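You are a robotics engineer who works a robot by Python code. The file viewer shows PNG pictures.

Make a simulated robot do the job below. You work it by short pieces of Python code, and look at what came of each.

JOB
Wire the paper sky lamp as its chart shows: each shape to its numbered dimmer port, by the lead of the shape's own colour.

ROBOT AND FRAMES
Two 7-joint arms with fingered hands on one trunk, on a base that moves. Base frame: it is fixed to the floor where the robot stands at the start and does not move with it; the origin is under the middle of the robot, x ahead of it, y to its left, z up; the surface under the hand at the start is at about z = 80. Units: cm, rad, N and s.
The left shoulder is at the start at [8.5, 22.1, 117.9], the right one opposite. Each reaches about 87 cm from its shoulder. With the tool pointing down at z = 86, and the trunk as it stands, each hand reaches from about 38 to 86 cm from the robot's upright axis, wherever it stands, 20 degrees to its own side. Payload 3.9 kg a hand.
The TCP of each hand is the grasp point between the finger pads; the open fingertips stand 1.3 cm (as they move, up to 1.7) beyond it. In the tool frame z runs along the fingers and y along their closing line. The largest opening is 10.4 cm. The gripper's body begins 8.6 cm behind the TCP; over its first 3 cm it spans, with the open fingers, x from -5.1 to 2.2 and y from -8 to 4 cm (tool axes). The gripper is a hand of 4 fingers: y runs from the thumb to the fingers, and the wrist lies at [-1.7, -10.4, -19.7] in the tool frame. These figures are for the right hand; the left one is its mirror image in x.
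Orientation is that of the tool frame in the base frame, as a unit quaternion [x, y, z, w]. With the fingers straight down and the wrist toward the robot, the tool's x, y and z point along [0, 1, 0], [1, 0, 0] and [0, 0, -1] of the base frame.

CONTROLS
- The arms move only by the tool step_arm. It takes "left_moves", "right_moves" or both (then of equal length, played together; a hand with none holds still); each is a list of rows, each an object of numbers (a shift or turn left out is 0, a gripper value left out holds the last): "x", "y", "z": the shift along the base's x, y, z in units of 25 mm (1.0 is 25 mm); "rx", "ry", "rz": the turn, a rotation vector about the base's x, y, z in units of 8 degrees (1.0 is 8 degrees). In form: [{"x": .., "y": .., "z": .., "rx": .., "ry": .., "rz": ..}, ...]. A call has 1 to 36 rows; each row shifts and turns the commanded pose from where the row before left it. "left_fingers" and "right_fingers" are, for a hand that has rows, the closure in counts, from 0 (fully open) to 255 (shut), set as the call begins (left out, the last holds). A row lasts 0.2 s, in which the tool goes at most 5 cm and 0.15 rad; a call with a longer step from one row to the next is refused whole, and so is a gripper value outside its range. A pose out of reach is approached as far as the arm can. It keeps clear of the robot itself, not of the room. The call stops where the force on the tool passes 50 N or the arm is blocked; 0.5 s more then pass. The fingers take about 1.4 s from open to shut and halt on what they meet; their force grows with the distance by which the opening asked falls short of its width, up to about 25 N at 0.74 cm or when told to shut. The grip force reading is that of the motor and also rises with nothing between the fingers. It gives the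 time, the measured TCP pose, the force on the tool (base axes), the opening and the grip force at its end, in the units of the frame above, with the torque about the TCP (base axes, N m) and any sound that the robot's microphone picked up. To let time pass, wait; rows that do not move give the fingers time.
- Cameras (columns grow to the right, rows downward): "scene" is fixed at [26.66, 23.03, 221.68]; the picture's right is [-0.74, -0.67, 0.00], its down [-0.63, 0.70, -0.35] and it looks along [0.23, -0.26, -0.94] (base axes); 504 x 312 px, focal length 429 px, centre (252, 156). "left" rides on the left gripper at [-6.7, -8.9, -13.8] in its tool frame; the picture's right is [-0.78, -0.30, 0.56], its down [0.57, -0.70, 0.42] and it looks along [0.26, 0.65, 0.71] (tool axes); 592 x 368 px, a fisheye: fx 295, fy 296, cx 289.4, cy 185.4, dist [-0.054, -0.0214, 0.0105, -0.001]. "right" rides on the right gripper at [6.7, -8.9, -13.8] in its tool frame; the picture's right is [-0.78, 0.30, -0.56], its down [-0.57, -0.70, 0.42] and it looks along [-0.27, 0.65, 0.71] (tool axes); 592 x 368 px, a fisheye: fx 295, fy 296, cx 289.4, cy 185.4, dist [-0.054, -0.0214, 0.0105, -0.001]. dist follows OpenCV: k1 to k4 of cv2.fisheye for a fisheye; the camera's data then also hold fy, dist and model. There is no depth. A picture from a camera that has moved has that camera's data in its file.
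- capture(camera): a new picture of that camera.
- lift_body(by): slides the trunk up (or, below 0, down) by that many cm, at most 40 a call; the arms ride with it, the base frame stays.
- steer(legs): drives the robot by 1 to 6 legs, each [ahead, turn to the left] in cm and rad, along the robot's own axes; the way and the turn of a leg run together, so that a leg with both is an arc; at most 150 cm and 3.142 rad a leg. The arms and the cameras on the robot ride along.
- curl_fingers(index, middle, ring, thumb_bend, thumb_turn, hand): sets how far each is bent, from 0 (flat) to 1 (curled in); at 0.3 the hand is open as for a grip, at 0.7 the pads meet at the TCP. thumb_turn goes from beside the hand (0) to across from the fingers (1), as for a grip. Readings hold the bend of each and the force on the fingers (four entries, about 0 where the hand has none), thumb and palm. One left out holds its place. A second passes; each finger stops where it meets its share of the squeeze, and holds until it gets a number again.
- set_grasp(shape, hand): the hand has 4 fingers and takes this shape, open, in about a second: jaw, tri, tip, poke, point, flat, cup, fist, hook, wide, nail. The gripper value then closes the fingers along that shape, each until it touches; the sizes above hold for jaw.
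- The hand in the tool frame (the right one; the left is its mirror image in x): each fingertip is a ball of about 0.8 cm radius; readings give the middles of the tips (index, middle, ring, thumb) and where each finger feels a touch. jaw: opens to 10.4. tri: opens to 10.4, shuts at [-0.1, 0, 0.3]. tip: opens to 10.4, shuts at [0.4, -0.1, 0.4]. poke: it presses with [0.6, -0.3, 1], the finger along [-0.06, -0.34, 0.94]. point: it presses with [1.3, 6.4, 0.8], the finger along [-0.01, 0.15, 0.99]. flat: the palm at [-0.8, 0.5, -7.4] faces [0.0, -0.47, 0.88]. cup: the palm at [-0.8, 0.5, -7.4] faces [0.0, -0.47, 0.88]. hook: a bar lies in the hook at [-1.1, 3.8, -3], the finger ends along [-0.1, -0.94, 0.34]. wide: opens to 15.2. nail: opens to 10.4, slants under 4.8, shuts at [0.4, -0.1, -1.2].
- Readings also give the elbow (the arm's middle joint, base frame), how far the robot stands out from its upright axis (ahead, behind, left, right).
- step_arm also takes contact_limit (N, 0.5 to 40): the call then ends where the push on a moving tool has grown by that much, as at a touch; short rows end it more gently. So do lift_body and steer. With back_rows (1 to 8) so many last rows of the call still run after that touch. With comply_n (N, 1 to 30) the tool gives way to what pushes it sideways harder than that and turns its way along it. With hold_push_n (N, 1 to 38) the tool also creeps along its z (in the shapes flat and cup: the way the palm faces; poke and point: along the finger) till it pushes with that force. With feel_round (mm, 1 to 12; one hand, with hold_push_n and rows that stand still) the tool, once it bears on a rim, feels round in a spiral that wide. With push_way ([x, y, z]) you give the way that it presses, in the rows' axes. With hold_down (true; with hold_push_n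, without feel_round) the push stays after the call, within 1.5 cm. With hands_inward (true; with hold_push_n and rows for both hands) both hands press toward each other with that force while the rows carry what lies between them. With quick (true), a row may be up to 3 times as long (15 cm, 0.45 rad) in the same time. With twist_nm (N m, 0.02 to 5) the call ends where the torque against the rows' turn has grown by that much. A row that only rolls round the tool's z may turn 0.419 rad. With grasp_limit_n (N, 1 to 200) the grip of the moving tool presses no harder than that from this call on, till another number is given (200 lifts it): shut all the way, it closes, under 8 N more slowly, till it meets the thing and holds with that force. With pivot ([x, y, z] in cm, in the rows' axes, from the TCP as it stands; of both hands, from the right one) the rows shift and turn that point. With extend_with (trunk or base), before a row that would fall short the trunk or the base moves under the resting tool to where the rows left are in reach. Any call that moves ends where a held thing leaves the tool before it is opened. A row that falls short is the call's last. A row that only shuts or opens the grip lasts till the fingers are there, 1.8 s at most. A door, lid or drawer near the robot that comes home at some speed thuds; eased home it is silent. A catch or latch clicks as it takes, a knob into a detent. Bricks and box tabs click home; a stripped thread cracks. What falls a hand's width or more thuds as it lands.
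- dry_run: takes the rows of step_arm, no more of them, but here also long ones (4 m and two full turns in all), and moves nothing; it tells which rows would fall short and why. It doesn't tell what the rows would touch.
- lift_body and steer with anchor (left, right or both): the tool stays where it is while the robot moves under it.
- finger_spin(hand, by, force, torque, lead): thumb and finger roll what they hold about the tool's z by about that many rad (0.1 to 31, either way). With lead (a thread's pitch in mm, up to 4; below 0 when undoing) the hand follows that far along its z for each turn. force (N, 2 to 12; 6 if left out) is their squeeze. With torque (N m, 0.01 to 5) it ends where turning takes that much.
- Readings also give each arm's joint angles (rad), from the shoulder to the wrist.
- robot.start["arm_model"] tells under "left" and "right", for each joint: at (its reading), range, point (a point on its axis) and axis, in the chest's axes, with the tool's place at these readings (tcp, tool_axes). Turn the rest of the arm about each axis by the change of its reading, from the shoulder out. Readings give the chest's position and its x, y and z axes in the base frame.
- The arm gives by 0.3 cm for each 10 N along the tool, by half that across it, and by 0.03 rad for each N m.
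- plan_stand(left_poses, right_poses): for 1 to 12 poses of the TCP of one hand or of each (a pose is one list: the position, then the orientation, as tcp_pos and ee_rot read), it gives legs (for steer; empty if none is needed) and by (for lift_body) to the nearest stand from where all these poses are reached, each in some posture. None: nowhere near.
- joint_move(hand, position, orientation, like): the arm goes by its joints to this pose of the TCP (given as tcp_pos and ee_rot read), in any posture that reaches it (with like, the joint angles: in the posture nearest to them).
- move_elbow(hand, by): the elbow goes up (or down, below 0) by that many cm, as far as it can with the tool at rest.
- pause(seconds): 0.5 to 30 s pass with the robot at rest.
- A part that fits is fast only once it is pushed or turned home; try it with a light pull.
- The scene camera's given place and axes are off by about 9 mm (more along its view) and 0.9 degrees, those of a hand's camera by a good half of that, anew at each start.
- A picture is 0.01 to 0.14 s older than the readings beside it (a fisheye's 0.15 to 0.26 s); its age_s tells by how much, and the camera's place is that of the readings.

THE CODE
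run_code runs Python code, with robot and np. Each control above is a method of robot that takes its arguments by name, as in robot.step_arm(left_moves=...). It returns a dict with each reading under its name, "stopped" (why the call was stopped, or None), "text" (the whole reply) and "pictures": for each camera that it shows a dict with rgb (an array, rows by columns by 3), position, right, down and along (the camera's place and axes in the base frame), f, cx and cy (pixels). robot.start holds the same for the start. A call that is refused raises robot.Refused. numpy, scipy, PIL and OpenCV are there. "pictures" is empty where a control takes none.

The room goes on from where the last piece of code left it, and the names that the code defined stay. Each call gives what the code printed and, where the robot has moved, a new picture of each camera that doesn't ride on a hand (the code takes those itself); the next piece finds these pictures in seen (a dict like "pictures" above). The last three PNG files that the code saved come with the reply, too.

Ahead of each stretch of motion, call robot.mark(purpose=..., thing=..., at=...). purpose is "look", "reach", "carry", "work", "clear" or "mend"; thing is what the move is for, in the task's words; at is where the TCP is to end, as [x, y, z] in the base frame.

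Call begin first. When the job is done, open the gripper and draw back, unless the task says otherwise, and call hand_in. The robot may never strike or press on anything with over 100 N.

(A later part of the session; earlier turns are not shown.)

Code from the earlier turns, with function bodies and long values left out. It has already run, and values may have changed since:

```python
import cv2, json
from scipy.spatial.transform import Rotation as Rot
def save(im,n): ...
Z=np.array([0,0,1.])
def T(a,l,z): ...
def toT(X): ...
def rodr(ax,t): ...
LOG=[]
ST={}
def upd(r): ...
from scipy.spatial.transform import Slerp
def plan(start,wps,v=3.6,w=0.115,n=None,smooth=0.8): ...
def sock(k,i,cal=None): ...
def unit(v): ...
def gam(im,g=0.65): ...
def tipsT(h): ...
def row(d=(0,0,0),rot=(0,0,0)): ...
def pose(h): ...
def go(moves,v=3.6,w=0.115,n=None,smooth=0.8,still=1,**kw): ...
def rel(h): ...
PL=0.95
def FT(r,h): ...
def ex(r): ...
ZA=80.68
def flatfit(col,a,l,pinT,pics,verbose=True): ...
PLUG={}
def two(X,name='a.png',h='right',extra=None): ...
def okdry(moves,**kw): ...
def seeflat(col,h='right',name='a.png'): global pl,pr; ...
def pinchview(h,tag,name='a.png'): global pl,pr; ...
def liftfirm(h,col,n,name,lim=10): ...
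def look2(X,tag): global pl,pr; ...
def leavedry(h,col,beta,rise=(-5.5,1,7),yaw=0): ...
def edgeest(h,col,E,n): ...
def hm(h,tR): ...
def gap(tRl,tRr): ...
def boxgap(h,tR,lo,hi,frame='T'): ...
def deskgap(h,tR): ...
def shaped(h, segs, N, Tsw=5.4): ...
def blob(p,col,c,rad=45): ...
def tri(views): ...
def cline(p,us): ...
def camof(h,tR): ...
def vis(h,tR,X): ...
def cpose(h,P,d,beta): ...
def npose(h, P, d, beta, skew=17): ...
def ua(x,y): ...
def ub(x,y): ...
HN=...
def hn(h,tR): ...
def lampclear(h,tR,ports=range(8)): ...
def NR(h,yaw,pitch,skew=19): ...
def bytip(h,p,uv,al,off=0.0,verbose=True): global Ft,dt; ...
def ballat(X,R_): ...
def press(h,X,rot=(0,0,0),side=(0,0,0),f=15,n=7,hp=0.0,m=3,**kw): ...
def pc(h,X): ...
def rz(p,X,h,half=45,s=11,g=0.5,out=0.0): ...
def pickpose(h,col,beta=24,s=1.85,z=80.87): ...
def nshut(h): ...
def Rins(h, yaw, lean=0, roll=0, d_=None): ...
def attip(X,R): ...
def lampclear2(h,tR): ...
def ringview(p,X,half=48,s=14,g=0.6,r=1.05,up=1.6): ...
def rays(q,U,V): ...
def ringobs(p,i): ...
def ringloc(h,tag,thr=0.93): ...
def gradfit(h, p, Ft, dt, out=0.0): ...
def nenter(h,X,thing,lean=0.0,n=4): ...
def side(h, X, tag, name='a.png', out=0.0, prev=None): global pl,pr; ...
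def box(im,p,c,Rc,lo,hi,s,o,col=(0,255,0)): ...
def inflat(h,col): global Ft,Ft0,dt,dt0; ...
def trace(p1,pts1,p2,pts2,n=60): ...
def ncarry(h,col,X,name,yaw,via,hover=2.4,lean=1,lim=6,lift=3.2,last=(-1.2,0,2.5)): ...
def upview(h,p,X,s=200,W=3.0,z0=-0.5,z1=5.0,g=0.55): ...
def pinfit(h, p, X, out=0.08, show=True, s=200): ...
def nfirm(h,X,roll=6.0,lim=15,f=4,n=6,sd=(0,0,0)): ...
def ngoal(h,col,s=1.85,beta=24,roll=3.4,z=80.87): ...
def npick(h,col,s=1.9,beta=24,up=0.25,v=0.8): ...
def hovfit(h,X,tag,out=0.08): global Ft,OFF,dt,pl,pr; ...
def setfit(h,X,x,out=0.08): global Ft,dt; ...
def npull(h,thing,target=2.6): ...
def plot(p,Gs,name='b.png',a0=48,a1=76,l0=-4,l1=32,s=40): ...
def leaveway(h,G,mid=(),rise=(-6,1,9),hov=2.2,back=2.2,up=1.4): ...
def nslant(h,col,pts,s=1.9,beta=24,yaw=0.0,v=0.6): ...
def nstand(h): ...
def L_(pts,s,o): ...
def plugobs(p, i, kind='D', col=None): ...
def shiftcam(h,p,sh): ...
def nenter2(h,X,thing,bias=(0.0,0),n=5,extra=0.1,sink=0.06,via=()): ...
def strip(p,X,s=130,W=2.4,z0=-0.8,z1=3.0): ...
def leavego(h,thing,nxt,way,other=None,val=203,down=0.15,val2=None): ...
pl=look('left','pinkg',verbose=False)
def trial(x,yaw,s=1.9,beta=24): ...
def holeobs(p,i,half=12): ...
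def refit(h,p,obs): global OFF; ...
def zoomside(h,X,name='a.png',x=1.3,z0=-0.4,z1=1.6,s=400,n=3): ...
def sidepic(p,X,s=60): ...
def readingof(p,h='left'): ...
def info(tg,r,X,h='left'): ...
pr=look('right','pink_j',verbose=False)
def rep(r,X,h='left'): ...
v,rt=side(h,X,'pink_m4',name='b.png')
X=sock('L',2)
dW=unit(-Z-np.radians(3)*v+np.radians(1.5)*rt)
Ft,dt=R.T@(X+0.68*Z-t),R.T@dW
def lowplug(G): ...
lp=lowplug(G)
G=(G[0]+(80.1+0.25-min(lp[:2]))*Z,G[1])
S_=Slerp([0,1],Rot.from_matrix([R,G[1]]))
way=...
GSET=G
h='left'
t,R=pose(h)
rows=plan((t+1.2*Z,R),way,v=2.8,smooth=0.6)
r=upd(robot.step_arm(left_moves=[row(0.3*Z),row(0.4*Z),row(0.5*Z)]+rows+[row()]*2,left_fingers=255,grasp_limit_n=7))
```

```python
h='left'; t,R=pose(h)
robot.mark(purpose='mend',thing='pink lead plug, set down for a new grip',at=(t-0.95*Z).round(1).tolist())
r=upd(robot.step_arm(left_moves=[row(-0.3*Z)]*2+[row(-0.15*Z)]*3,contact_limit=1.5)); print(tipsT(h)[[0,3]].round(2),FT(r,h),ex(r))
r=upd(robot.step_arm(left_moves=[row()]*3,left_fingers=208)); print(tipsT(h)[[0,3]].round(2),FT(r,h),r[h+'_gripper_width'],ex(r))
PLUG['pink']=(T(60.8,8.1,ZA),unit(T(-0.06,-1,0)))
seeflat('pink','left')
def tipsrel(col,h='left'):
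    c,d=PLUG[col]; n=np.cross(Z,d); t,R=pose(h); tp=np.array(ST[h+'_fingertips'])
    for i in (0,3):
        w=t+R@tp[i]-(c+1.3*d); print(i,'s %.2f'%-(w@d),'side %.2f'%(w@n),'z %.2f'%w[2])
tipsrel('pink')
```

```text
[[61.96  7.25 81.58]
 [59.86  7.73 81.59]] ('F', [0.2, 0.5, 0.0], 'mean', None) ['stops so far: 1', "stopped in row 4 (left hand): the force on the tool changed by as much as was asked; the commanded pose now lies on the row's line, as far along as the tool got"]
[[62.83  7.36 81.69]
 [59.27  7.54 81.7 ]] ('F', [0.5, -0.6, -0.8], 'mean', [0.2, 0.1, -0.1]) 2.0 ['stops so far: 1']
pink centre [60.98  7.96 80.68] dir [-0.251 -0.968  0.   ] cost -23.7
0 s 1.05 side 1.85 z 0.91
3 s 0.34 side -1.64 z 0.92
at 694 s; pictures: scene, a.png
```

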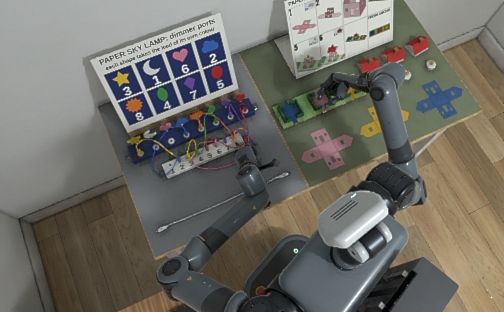

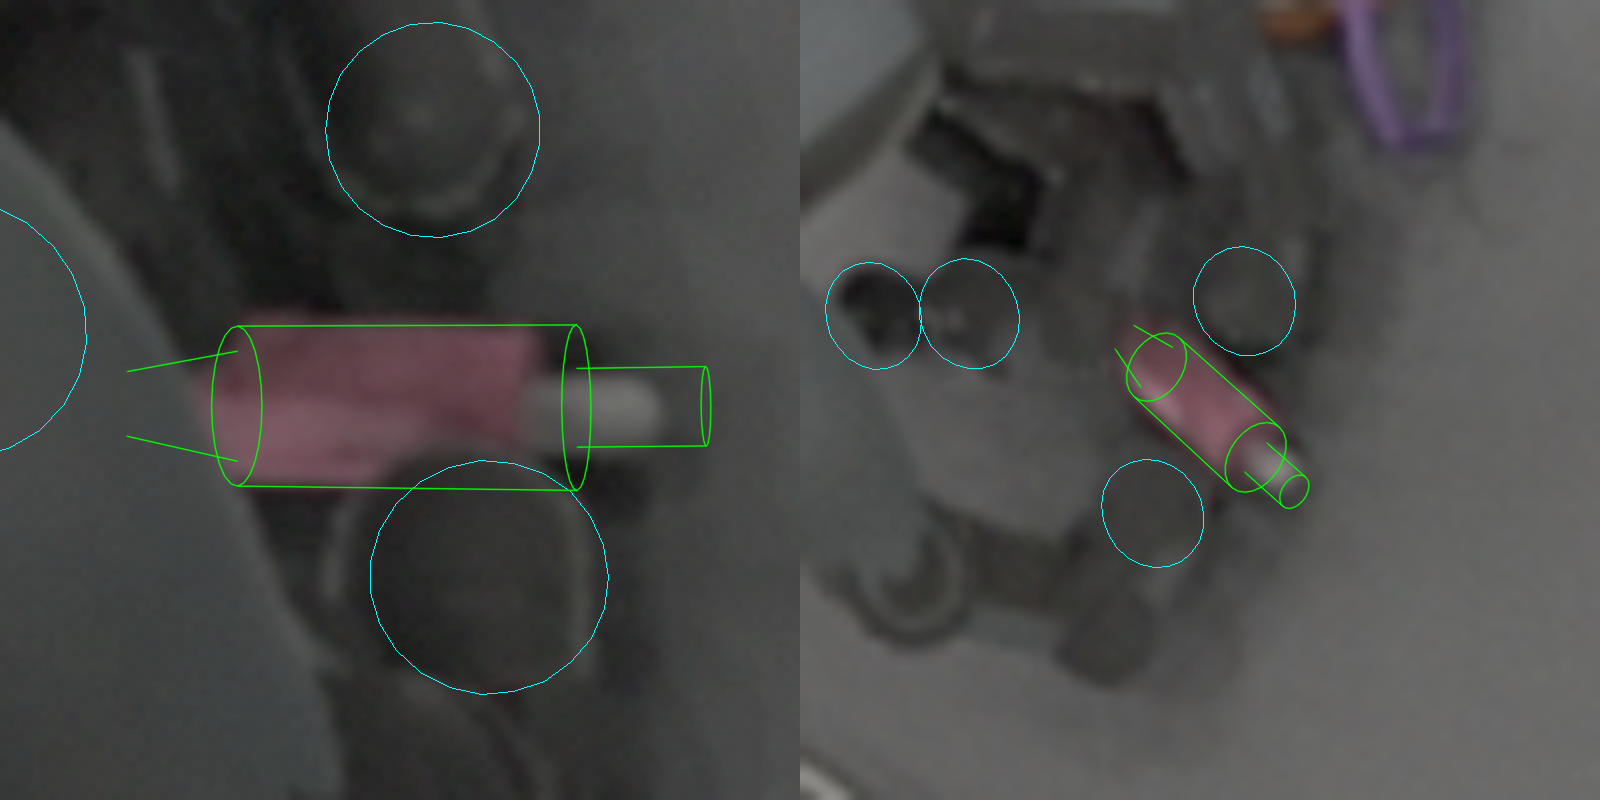

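```python
c,d=PLUG['pink']; cT=toT(c-0.33*d); PLUG['pink']=flatfit('pink',cT[0],cT[1],toT(d)[:2],[pl]); c,d=PLUG['pink']; two(c,'a.png','left',extra=(c+1.3*d,d)); tipsrel('pink')
for r in LOG:
    if r['time_s']>495 and r.get('left_shape')=='nail':
        t=np.array(r['left_tcp_pos']); R=Rot.from_quat(r['left_ee_rot']).as_matrix(); tp=np.array(r['left_fingertips']); W=t+tp@R.T
        ff=r['left_finger forces']
        if (W[0,2]<81.3 and max(ff)>1.5) or (W[0,2]>87 and ff[0]>1.5):
            to=[x for x in (r.get('left_touch') or []) if x]
            print(round(r['time_s']),'z',W[[0,3],2].round(2),'d %.2f'%np.linalg.norm(tp[0]-tp[3]),'ff',ff[0],ff[4],'mid',ff[1],ff[2],'beta %.0f'%np.degrees(np.arccos(-R[2,2])),tp[0],tp[3],'touch z',[x[2] for x in to])
```

```text
pink centre [60.98  7.94 80.68] dir [-0.273 -0.962  0.   ] cost -13.4
0 s 1.11 side 1.86 z 0.91
3 s 0.32 side -1.62 z 0.92
504 z [80.93 81.08] d 3.69 ff 0.1 2.1 mid 0.0 0.0 beta 24 [-0.93  1.7  -1.15] [-0.11 -1.89 -1.43] touch z [-0.66]
505 z [80.95 80.98] d 2.54 ff 1.7 4.2 mid 0.0 0.0 beta 24 [-0.82  0.83 -1.18] [-0.04 -1.58 -1.38] touch z [-1.12, -0.96]
510 z [88.34 88.48] d 2.28 ff 2.8 2.5 mid 0.1 0.0 beta 65 [-0.81  0.68 -1.24] [-0.09 -1.48 -1.36] touch z [-1.0, -1.07]
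528 z [80.92 80.95] d 3.74 ff 0.1 3.3 mid 0.1 0.0 beta 22 [-0.95  1.78 -1.18] [-0.14 -1.87 -1.34] touch z [-0.6]
530 z [81.01 80.92] d 2.40 ff 3.4 6.4 mid 0.1 0.0 beta 22 [-0.85  0.75 -1.23] [-0.12 -1.54 -1.3 ] touch z [-1.09, -0.82]
535 z [88.2  88.46] d 2.35 ff 3.2 2.9 mid 0.1 0.1 beta 63 [-0.88  0.7  -1.21] [ 0.01 -1.47 -1.33] touch z [-0.81, -0.78]
561 z [80.92 80.91] d 3.43 ff 0.0 3.6 mid 0.0 0.0 beta 24 [-0.94  1.53 -1.16] [ 0.01 -1.76 -1.36] touch z [-0.66]
562 z [81.   80.99] d 2.38 ff 3.4 5.6 mid 0.1 0.1 beta 24 [-0.82  0.87 -1.24] [-0.09 -1.39 -1.4 ] touch z [-1.05, -0.93]
568 z [88.2 88.3] d 2.30 ff 3.5 3.2 mid 0.0 0.0 beta 60 [-0.73  0.78 -1.15] [-0.12 -1.43 -1.36] touch z [-0.77, -0.89]
590 z [80.9  80.88] d 3.37 ff 0.1 2.2 mid 0.0 0.1 beta 23 [-0.95  1.47 -1.12] [-0.02 -1.76 -1.3 ] touch z [-0.6]
592 z [80.88 80.92] d 2.31 ff 3.3 5.3 mid 0.0 0.1 beta 23 [-0.79  0.88 -1.19] [-0.15 -1.33 -1.37] touch z [-1.05, -1.08]
598 z [88.44 88.5 ] d 2.13 ff 2.8 2.6 mid 0.0 0.0 beta 65 [-0.72  0.78 -1.13] [-0.18 -1.27 -1.36] touch z [-0.85, -0.81]
619 z [80.92 80.77] d 3.42 ff 0.0 3.4 mid 0.0 0.1 beta 22 [-0.9   1.65 -1.25] [-0.09 -1.67 -1.23] touch z [-0.66]
620 z [80.87 80.86] d 2.52 ff 3.9 6.9 mid 0.0 0.0 beta 22 [-0.82  0.96 -1.23] [-0.08 -1.44 -1.4 ] touch z [-1.16, -0.92]
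626 z [88.28 88.38] d 2.17 ff 3.4 2.8 mid 0.0 0.1 beta 62 [-0.79  0.73 -1.11] [-0.04 -1.29 -1.33] touch z [-0.82, -0.8]
660 z [81.   80.99] d 3.28 ff 0.0 3.9 mid 0.1 0.0 beta 24 [-0.87  1.54 -1.17] [-0.15 -1.66 -1.26] touch z [-0.61]
662 z [81.09 81.08] d 3.49 ff 0.0 3.1 mid 0.0 0.1 beta 24 [-0.87  1.54 -1.17] [-0.07 -1.86 -1.29] touch z [-0.53]
664 z [80.9  80.92] d 2.37 ff 4.3 5.8 mid 0.2 0.0 beta 24 [-0.78  0.84 -1.18] [-0.11 -1.43 -1.37] touch z [-1.01, -1.01]
670 z [88.15 88.54] d 2.44 ff 3.0 2.8 mid 0.1 0.0 beta 61 [-0.78  0.84 -1.18] [ 0.02 -1.46 -1.3 ] touch z [-0.89, -1.01]
at 694 s; pictures: a.png
```

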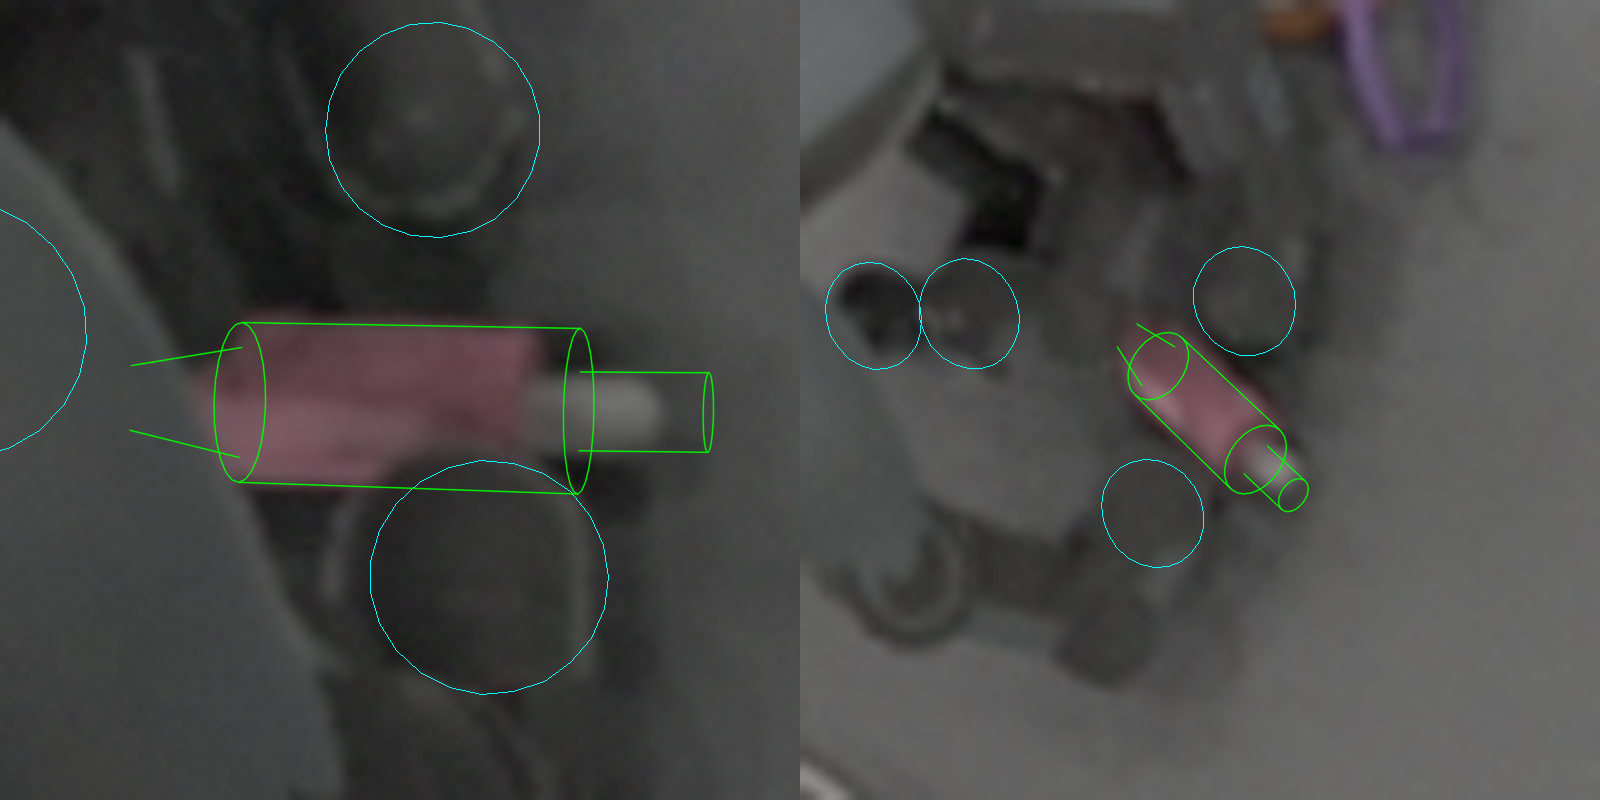

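```python
h='left'; c,d=PLUG['pink']; d=unit(T(-0.24,-0.97,0)); PLUG['pink']=(c-0.33*d,d)
G=ngoal(h,'pink',2.0,23,roll=5.0); tp=np.array(ST[h+'_fingertips']); print('tips at goal',toT(G[0]+tp[[0,3]]@G[1].T).round(2),lampclear2(h,G))
robot.mark(purpose='reach',thing='pink lead plug',at=G[0].round(1).tolist())
r=go({h:[(G[0]+0.25*Z,G[1])]},v=0.7,w=0.08,still=0)
r=nstand(h); seeflat('pink','left'); tipsrel('pink')
```

```text
tips at goal [[63.07  8.58 80.92]
 [59.56  9.17 80.83]] ('plugs', (3.5, 8, 2), 'shapes', (14.3, 2), 'cam', [53.0, 7.9, 95.1], 'lampplugs', (9, 0, 0), 'box', 0.7)
left rows 4 err [0.14 0.15 0.02] rot 0.009 w 2.0 ff [0.0, 0.1, 0.0, 0.0, 0.1, 0.0] F [-0.3, -0.2, -0.3]
   >> ['stops so far: 1']
stand [[63.14  8.78 80.94]
 [59.75  9.36 80.88]] ('F', [-0.6, -1.0, 2.7], 'mean', [-0.2, 0.3, 1.5]) [0.1, 0.1, 0.1, 0.0, 2.8, 0.1] [None, None, None, [0.37, -1.3, -0.61]]
pink centre [61.26  9.31 80.68] dir [-0.407 -0.914  0.   ] cost -28.3
0 s 1.47 side 1.97 z 0.24
3 s 0.61 side -1.36 z 0.18
at 696 s; pictures: scene, a.png
```

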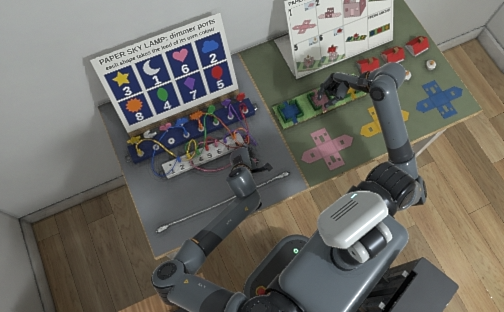

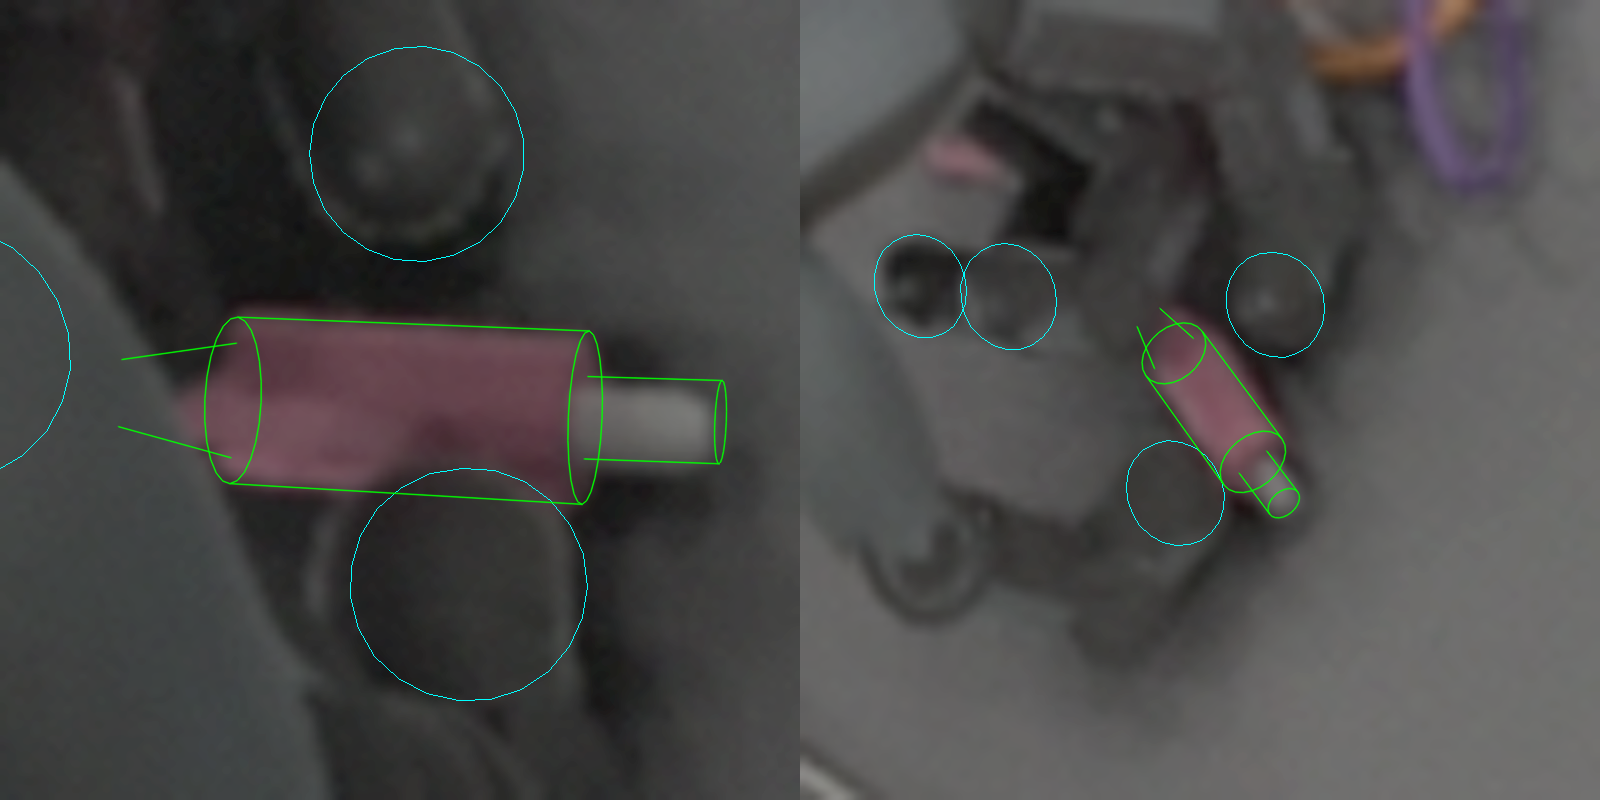

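```python
def avg(c,n=5): return np.mean([robot.capture(camera=c)['pictures'][c]['rgb'] for _ in range(n)],0).astype(np.uint8)
ir=avg('right'); il=avg('left')
save(cv2.resize(gam(ir,0.55)[195:305,60:180],None,fx=10,fy=10,interpolation=cv2.INTER_LANCZOS4),'c.png')
save(cv2.resize(gam(il,0.5)[140:340,120:360],None,fx=5,fy=5,interpolation=cv2.INTER_LANCZOS4),'b.png')
s_=avg('scene'); save(cv2.resize(gam(s_,0.7)[130:215,180:290],None,fx=10,fy=10,interpolation=cv2.INTER_LANCZOS4),'a.png')
print(hn('left',pose('left'))[:16].round(1))
```

```text
[[62.2  8.7 80.9]
 [64.3  8.8 81.7]
 [66.3  9.5 83.6]
 [65.2 11.  87.3]
 [61.2 12.2 84.3]
 [61.9 11.3 82.3]
 [64.4 11.6 82.3]
 [65.1 13.  85.9]
 [61.1 14.2 84.1]
 [61.3 13.4 82.2]
 [63.9 13.5 81.5]
 [64.5 15.5 85.3]
 [60.1  9.4 80.8]
 [58.2  9.8 81.9]
 [57.2 10.8 84.3]
 [57.8 12.  87. ]]
at 696 s; pictures: c.png, b.png, a.png
```

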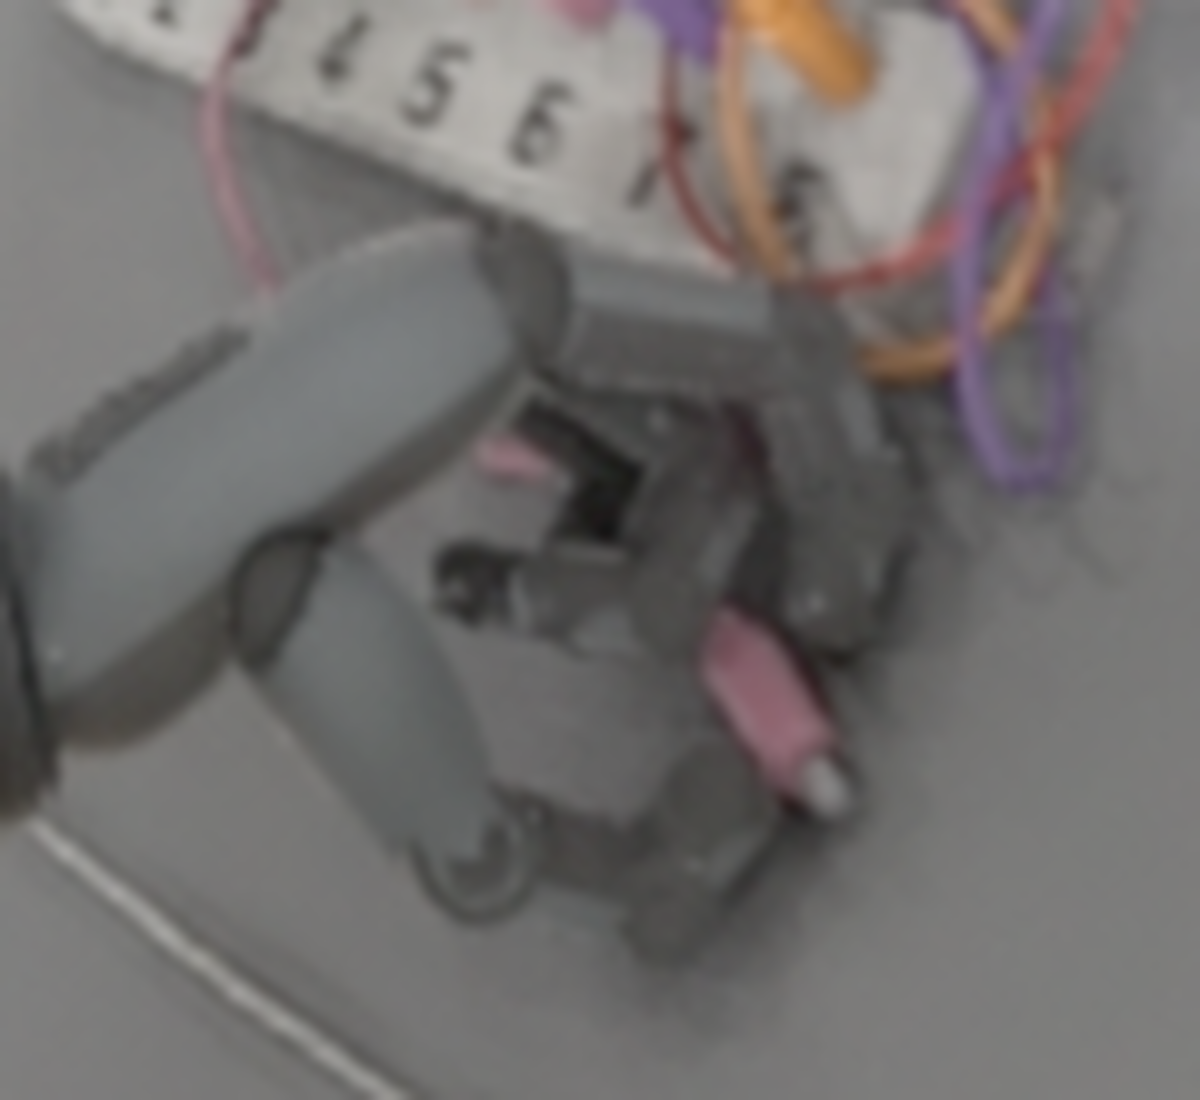

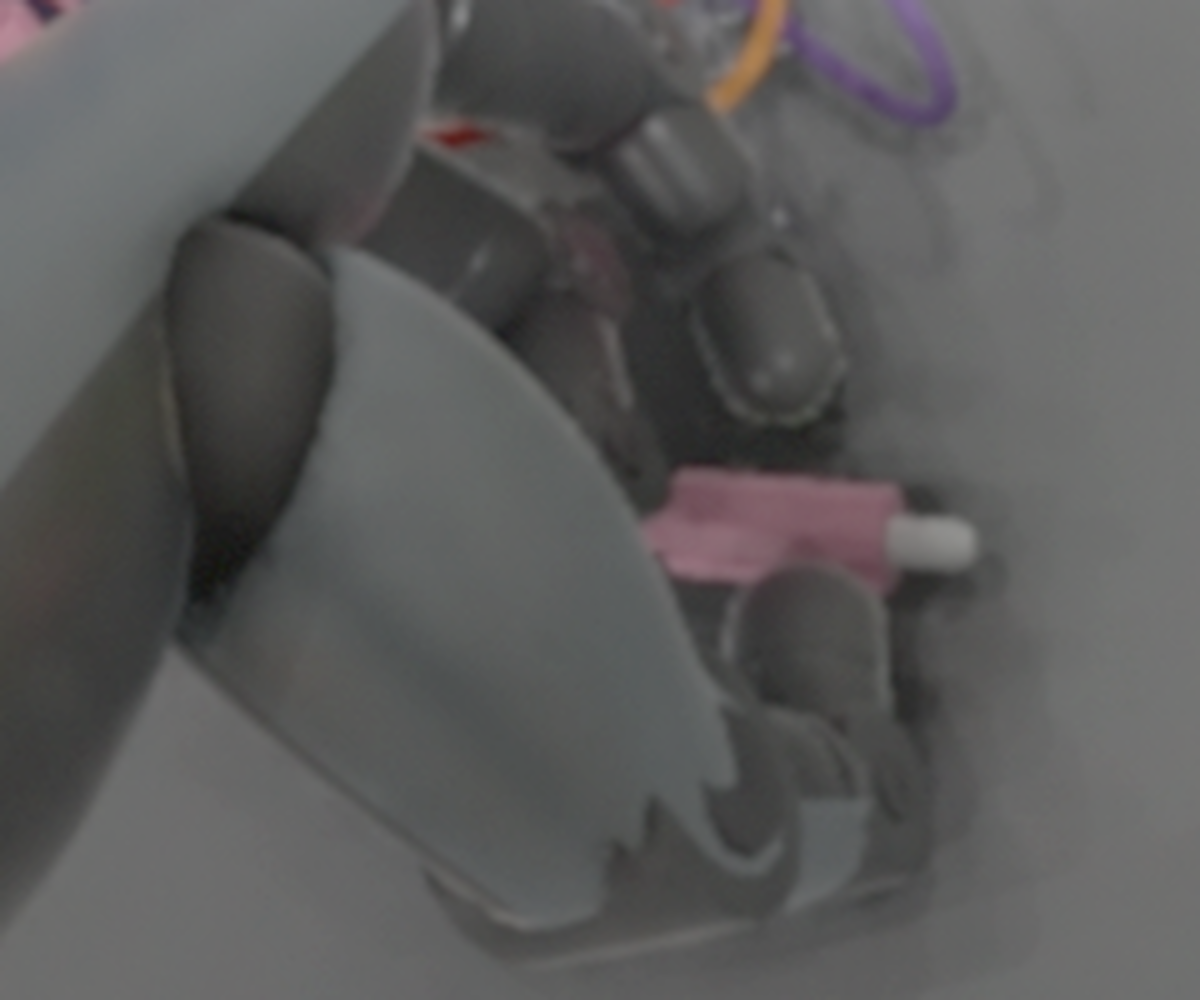

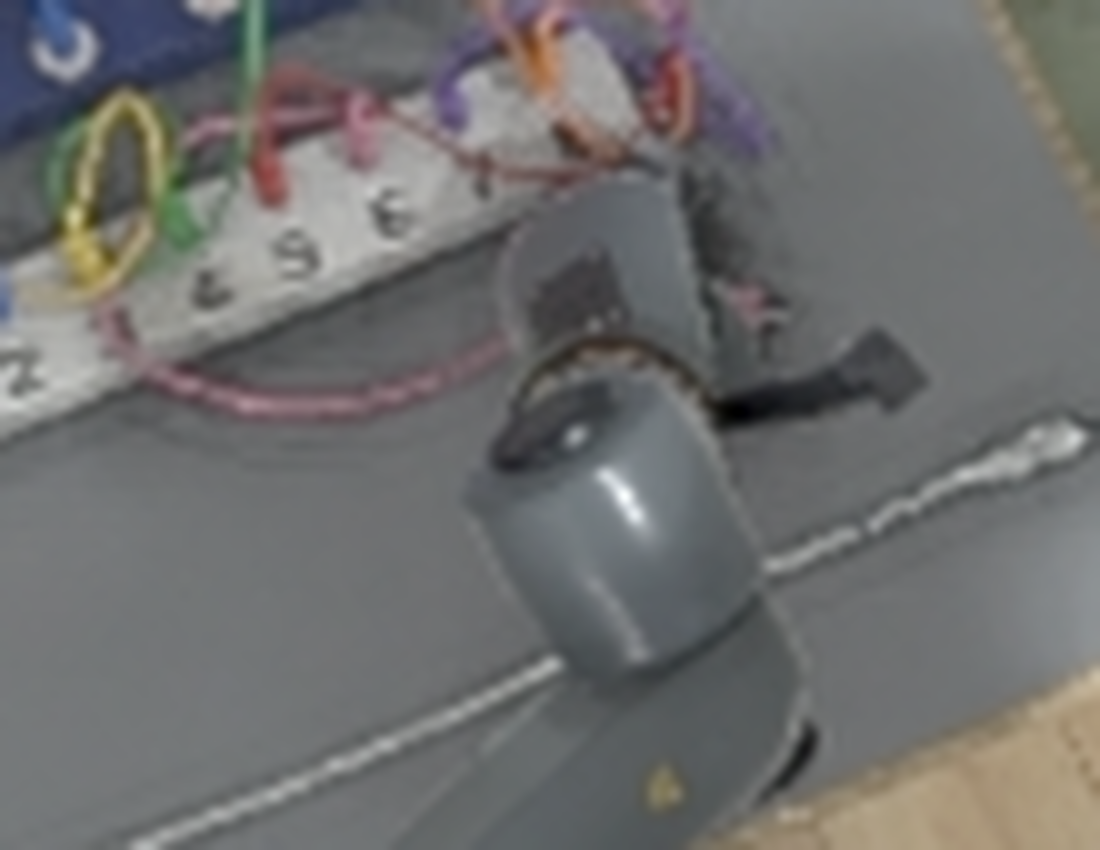

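```python
h='left'; t,R=pose(h); c,d=PLUG['pink']
robot.mark(purpose='reach',thing='pink lead plug',at=(t+1.15*Z+T(0.2,0.8,0)).round(1).tolist())
r=go({h:[(t+0.9*Z,R),(t+1.25*Z+T(0.1,0.75,0),R)]},v=0.6,smooth=0.3,still=2)
PLUG['pink']=(c+T(0.2,0,0),unit(T(-0.25,-0.97,0))); seeflat('pink','left'); tipsrel('pink')
s_=avg('scene',3); save(cv2.resize(gam(s_,0.7)[130:215,180:290],None,fx=8,fy=8,interpolation=cv2.INTER_LANCZOS4),'b.png')
ir=avg('right',3); save(cv2.resize(gam(ir,0.55)[195:305,60:180],None,fx=8,fy=8,interpolation=cv2.INTER_LANCZOS4),'c.png')
```

```text
left rows 7 err [-0.1  -0.   -0.11] rot 0.001 w 2.0 ff [0.1, 0.0, 0.0, 0.0, 0.0, 0.0] F [-0.1, -0.7, 0.1]
   >> ['stops so far: 1']
pink centre [61.56  9.13 80.68] dir [-0.78  -0.626  0.   ] cost -28.9
0 s 2.67 side 0.78 z 1.42
3 s 0.39 side -1.87 z 1.29
at 698 s; pictures: scene, a.png, b.png, c.png
```

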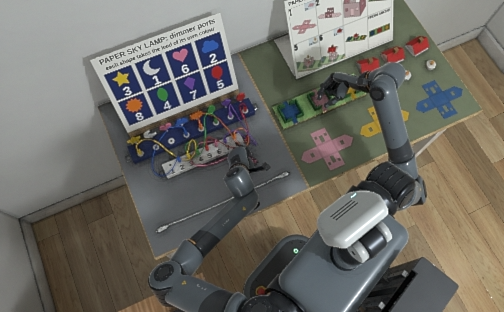

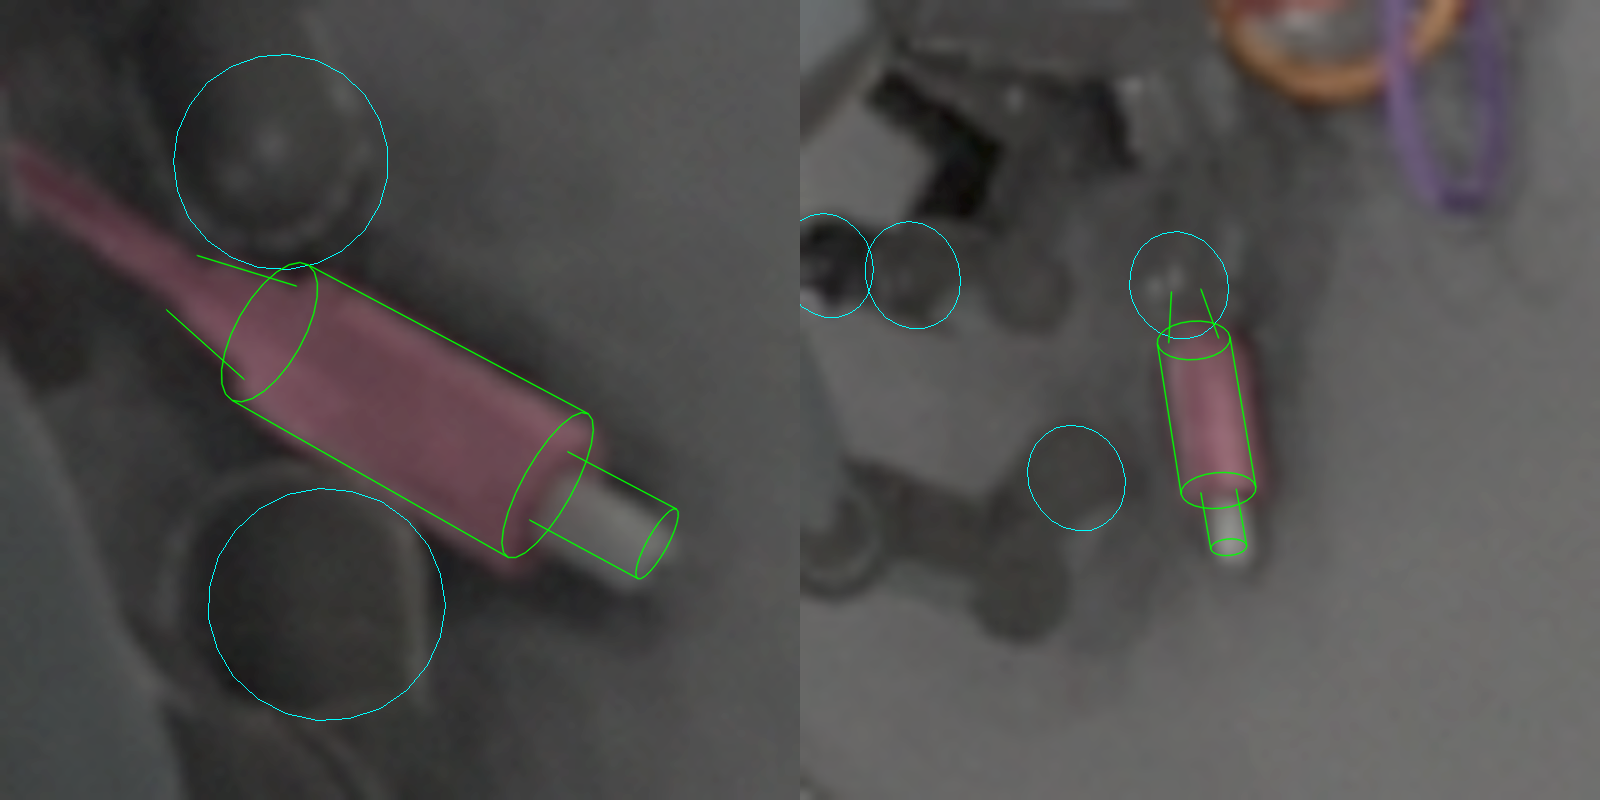

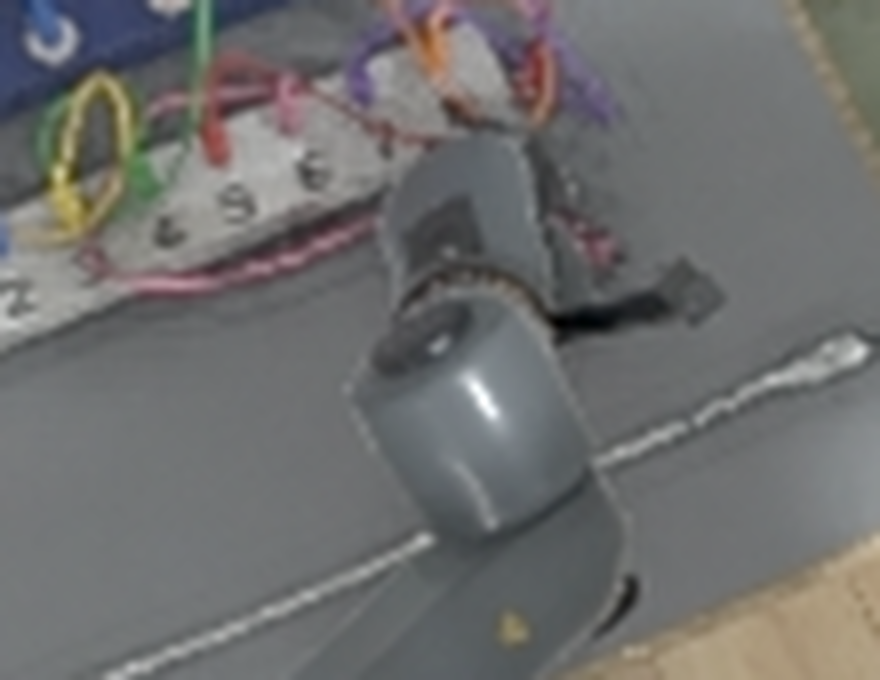

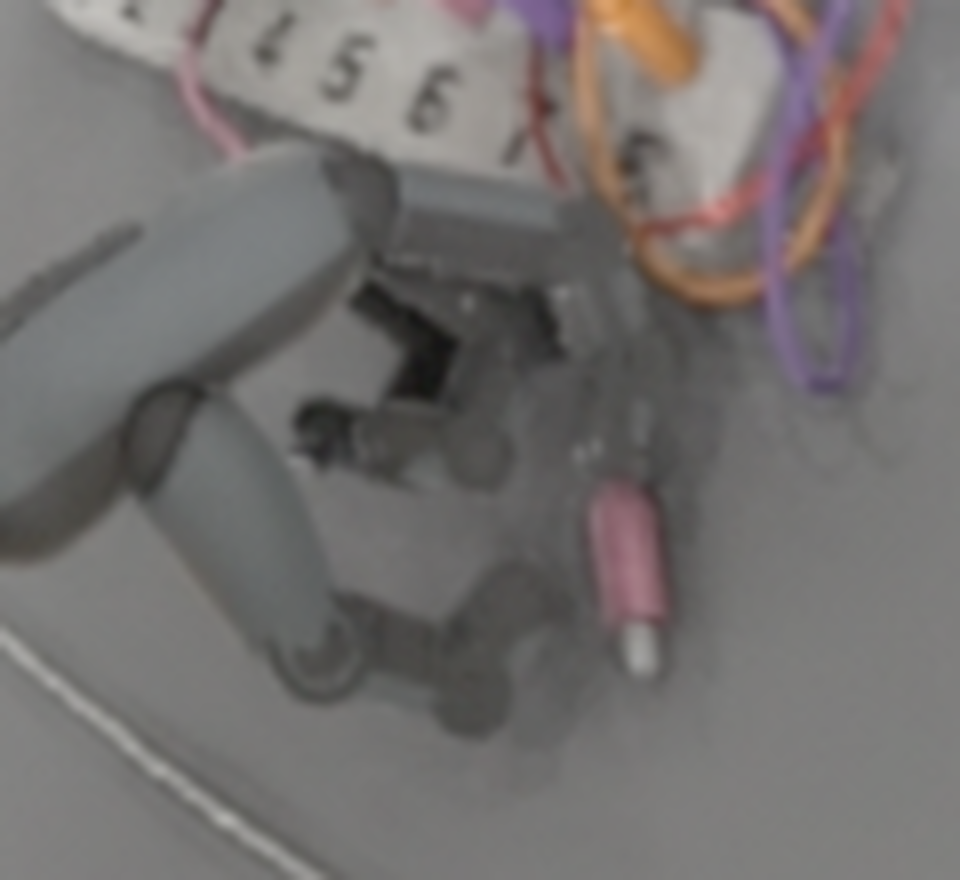

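```python
h='left'; c0,d0=PLUG['pink']; print(np.degrees(np.arctan2(toT(d0)[0],-toT(d0)[1])))
def trial(x,yaw,s=1.9,beta=24,roll=3.4):
    P=c0+(1.3-s)*d0; dd=rodr(Z,np.radians(yaw))@d0; PLUG['tmp']=(P+x*np.cross(Z,d0)-(1.3-s)*dd,dd); G=ngoal('left','tmp',s,beta,roll); del PLUG['tmp']
    Pn=hn('left',G); D=np.linalg.norm(np.maximum(np.maximum(np.array([67.35,8.8,0])-Pn,Pn-np.array([72.4,38,82.4])),0),axis=1)-HN[:,3]
    o=np.argsort(D)[:3]; print(x,yaw,s,beta,[(int(i),round(float(D[i]),1),Pn[i].round(1).tolist()) for i in o],lampclear('left',G)[1]); return G
for yaw in (0,6,12,18,24):
    for b in (24,18,12): G=trial(0,yaw,1.9,b)
G=trial(0,0,1.9,24); print(okdry({h:[G]}))
```

```text
-51.279704113806346
0 0 1.9 24 [(10, -0.6, [66.9, 11.5, 81.4]), (6, 0.2, [66.1, 9.6, 82.1]), (2, 1.4, [66.4, 6.8, 83.4])] (0.7, 8, 11)
0 0 1.9 18 [(10, -0.5, [66.8, 11.4, 81.9]), (6, 0.3, [66.0, 9.5, 82.5]), (2, 1.6, [66.2, 6.6, 83.6])] (1.1, 8, 11)
0 0 1.9 12 [(10, -0.4, [66.7, 11.4, 82.4]), (6, 0.5, [65.8, 9.4, 82.8]), (2, 1.9, [66.0, 6.5, 83.7])] (1.6, 8, 11)
0 6 1.9 24 [(10, -0.4, [66.6, 12.0, 81.4]), (6, 0.2, [66.0, 10.0, 82.1]), (2, 0.9, [66.6, 7.3, 83.4])] (1.2, 7, 11)
0 6 1.9 18 [(10, -0.3, [66.6, 11.9, 81.9]), (6, 0.3, [65.9, 9.9, 82.5]), (2, 1.2, [66.4, 7.1, 83.6])] (1.6, 8, 11)
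0 6 1.9 12 [(10, -0.2, [66.4, 11.9, 82.4]), (6, 0.5, [65.8, 9.8, 82.8]), (2, 1.4, [66.3, 6.9, 83.7])] (2.0, 8, 11)
0 12 1.9 24 [(10, -0.1, [66.4, 12.4, 81.4]), (6, 0.3, [66.0, 10.4, 82.1]), (2, 0.4, [66.8, 7.7, 83.4])] (1.4, 7, 11)
0 12 1.9 18 [(10, -0.0, [66.3, 12.4, 81.9]), (6, 0.4, [65.9, 10.4, 82.5]), (2, 0.7, [66.7, 7.6, 83.6])] (1.9, 7, 11)
0 12 1.9 12 [(10, 0.1, [66.2, 12.3, 82.4]), (6, 0.5, [65.8, 10.2, 82.8]), (2, 1.0, [66.5, 7.4, 83.7])] (2.6, 8, 11)
0 18 1.9 24 [(2, 0.1, [67.0, 8.3, 83.4]), (10, 0.2, [66.0, 12.9, 81.4]), (6, 0.4, [65.9, 10.9, 82.1])] (1.7, 7, 11)
0 18 1.9 18 [(10, 0.3, [66.0, 12.8, 81.9]), (2, 0.4, [66.9, 8.1, 83.6]), (6, 0.5, [65.8, 10.8, 82.5])] (2.2, 7, 11)
0 18 1.9 12 [(10, 0.4, [65.9, 12.7, 82.4]), (6, 0.6, [65.7, 10.6, 82.8]), (2, 0.6, [66.7, 7.8, 83.7])] (2.8, 7, 11)
0 24 1.9 24 [(2, -0.1, [67.1, 8.8, 83.4]), (6, 0.6, [65.7, 11.2, 82.1]), (10, 0.6, [65.7, 13.3, 81.4])] (2.3, 7, 11)
0 24 1.9 18 [(2, 0.2, [67.0, 8.6, 83.6]), (6, 0.6, [65.6, 11.1, 82.5]), (10, 0.7, [65.6, 13.2, 81.9])] (2.6, 7, 11)
0 24 1.9 12 [(2, 0.4, [66.9, 8.3, 83.7]), (10, 0.7, [65.5, 13.1, 82.4]), (6, 0.8, [65.5, 11.0, 82.8])] (3.1, 8, 7)
0 0 1.9 24 [(10, -0.6, [66.9, 11.5, 81.4]), (6, 0.2, [66.1, 9.6, 82.1]), (2, 1.4, [66.4, 6.8, 83.4])] (0.7, 8, 11)
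True
at 698 s; pictures: scene
```

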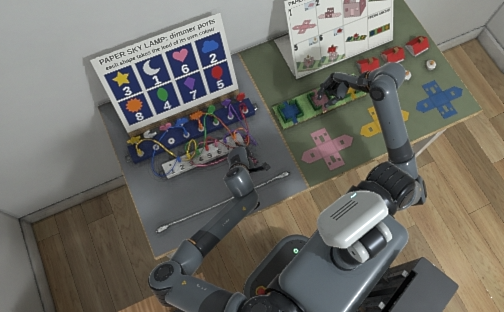

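```python
h='left'; G=trial(0,15,1.65,18,roll=4.0); t,R=pose(h)
tp=np.array(ST[h+'_fingertips']); print('tips at goal',toT(G[0]+tp[[0,3]]@G[1].T).round(2))
robot.mark(purpose='mend',thing='pink lead plug',at=G[0].round(1).tolist())
r=go({h:[(G[0]+1.3*Z,G[1]),(G[0]+0.15*Z,G[1])]},v=0.6,w=0.1,smooth=0.3,still=0)
r=upd(robot.step_arm(left_moves=[row()]*3,left_fingers=255,grasp_limit_n=4,hold_push_n=2,push_way=[0,0,-1])); print('shut',tipsT(h)[[0,3]].round(2),FT(r,h),r[h+'_finger forces'],r[h+'_fingertips'],r.get(h+'_touch'),ex(r))
pinchview(h,'pink_s1'); inflat(h,'pink')
```

```text
0 15 1.65 18 [(10, 0.3, [65.9, 12.5, 81.9]), (6, 0.6, [65.6, 10.4, 82.5]), (2, 0.7, [66.6, 7.7, 83.6])] (2.3, 7, 11)
tips at goal [[63.4   8.33 80.89]
 [60.48 10.23 80.79]]
left rows 8 err [0.16 0.04 0.04] rot 0.002 w 2.0 ff [0.0, 0.1, 0.1, 0.0, 0.0, 0.1] F [0.7, 0.6, 0.4]
   >> ['stops so far: 1']
shut [[62.66  8.64 81.  ]
 [60.84  9.99 80.97]] ('F', [0.1, -0.1, 1.3], 'mean', [0.1, 0.2, 2.3]) [4.3, 0.0, 0.0, 0.0, 4.7, 0.0] [[-0.72, 0.78, -1.15], [1.06, -0.28, -5.34], [3.04, -0.62, -5.98], [-0.08, -1.39, -1.28]] [[-0.37, 0.41, -1.0], None, None, [-0.26, -0.88, -0.79]] ['stops so far: 1']
pink centre [61.41  8.86 80.68] dir [-0.725 -0.689  0.   ] cost -14.7
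[-1.94 -1.04 -0.42] [-0.846 -0.444  0.294]
pinch behind front 1.87, axis offset along closing 0.09, outward 0.25, angle to closing -9.7, alpha 72.3
at 702 s; pictures: scene, a.png
```

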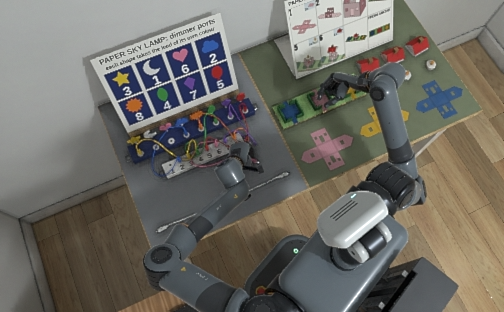

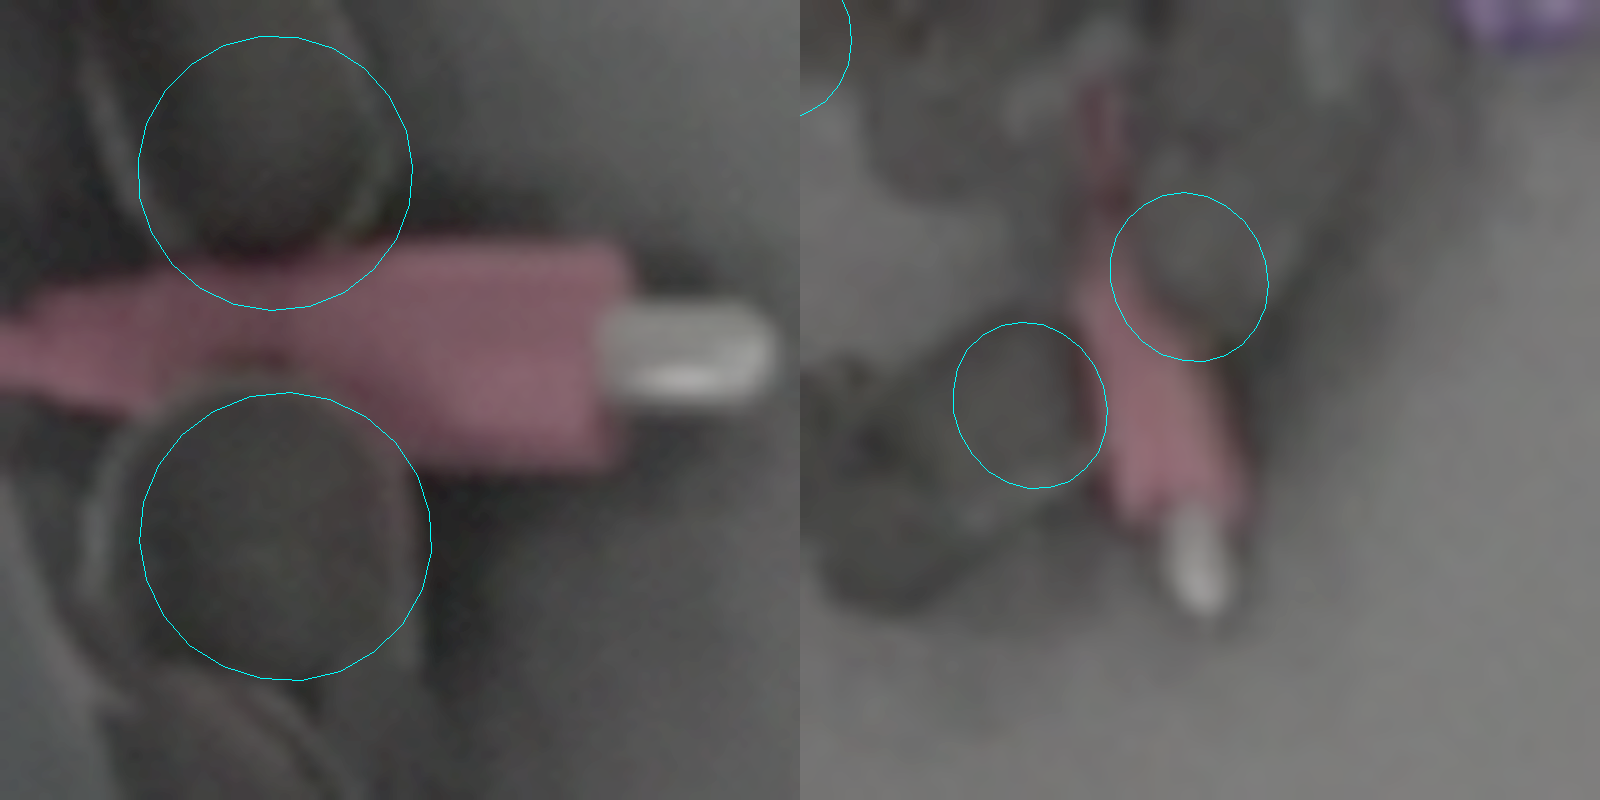

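```python
h='left'; t,R=pose(h); tp=np.array(ST[h+'_fingertips']); pm=t+R@(tp[0]+tp[3])/2; P1=T(60.7,6.9,toT(pm)[2])
way=[]
for f,z in [(0.25,0.25),(0.75,0.25),(1,0.06)]:
    Ry=rodr(Z,np.radians(28*f)); way.append((pm+(P1-pm)*f+z*Z+Ry@(t-pm),Ry@R))
robot.mark(purpose='mend',thing='pink lead plug',at=way[-1][0].round(1).tolist())
r=go({h:way},v=0.7,w=0.09,smooth=0.3,still=0,left_fingers=255,grasp_limit_n=4)
r=upd(robot.step_arm(left_moves=[row()]*2,left_fingers=214)); print(tipsT(h)[[0,3]].round(2),FT(r,h),r[h+'_gripper_width'])
t,R=pose(h); PLUG['pink']=((t+R@(Ft-1.3*dt))*[1,1,0]+ZA*Z,unit((R@dt)*[1,1,0])); print(toT(PLUG['pink'][0]),toT(PLUG['pink'][1]))
seeflat('pink','left'); tipsrel('pink')
s_=avg('scene',3); save(cv2.resize(gam(s_,0.7)[130:215,180:290],None,fx=8,fy=8,interpolation=cv2.INTER_LANCZOS4),'b.png')
```

```text
left rows 8 err [0.09 0.   0.02] rot 0.004 w 0.54 ff [3.9, 0.0, 0.0, 0.0, 3.9, 0.1] F [0.2, 0.4, 0.9]
   >> ['stops so far: 1']
[[62.66  6.76 81.13]
 [59.32  7.07 80.99]] ('F', [-0.9, 0.3, 0.6], 'mean', [0.3, 0.2, 0.2]) 1.68
[60.68793549  6.3471118  80.68      ] [-0.31774487 -0.94817625  0.        ]
pink centre [61.04  6.86 80.68] dir [-0.644 -0.765  0.   ] cost -29.6
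0 s 2.28 side 1.34 z 0.40
3 s 0.36 side -1.41 z 0.27
at 705 s; pictures: scene, a.png, b.png
```

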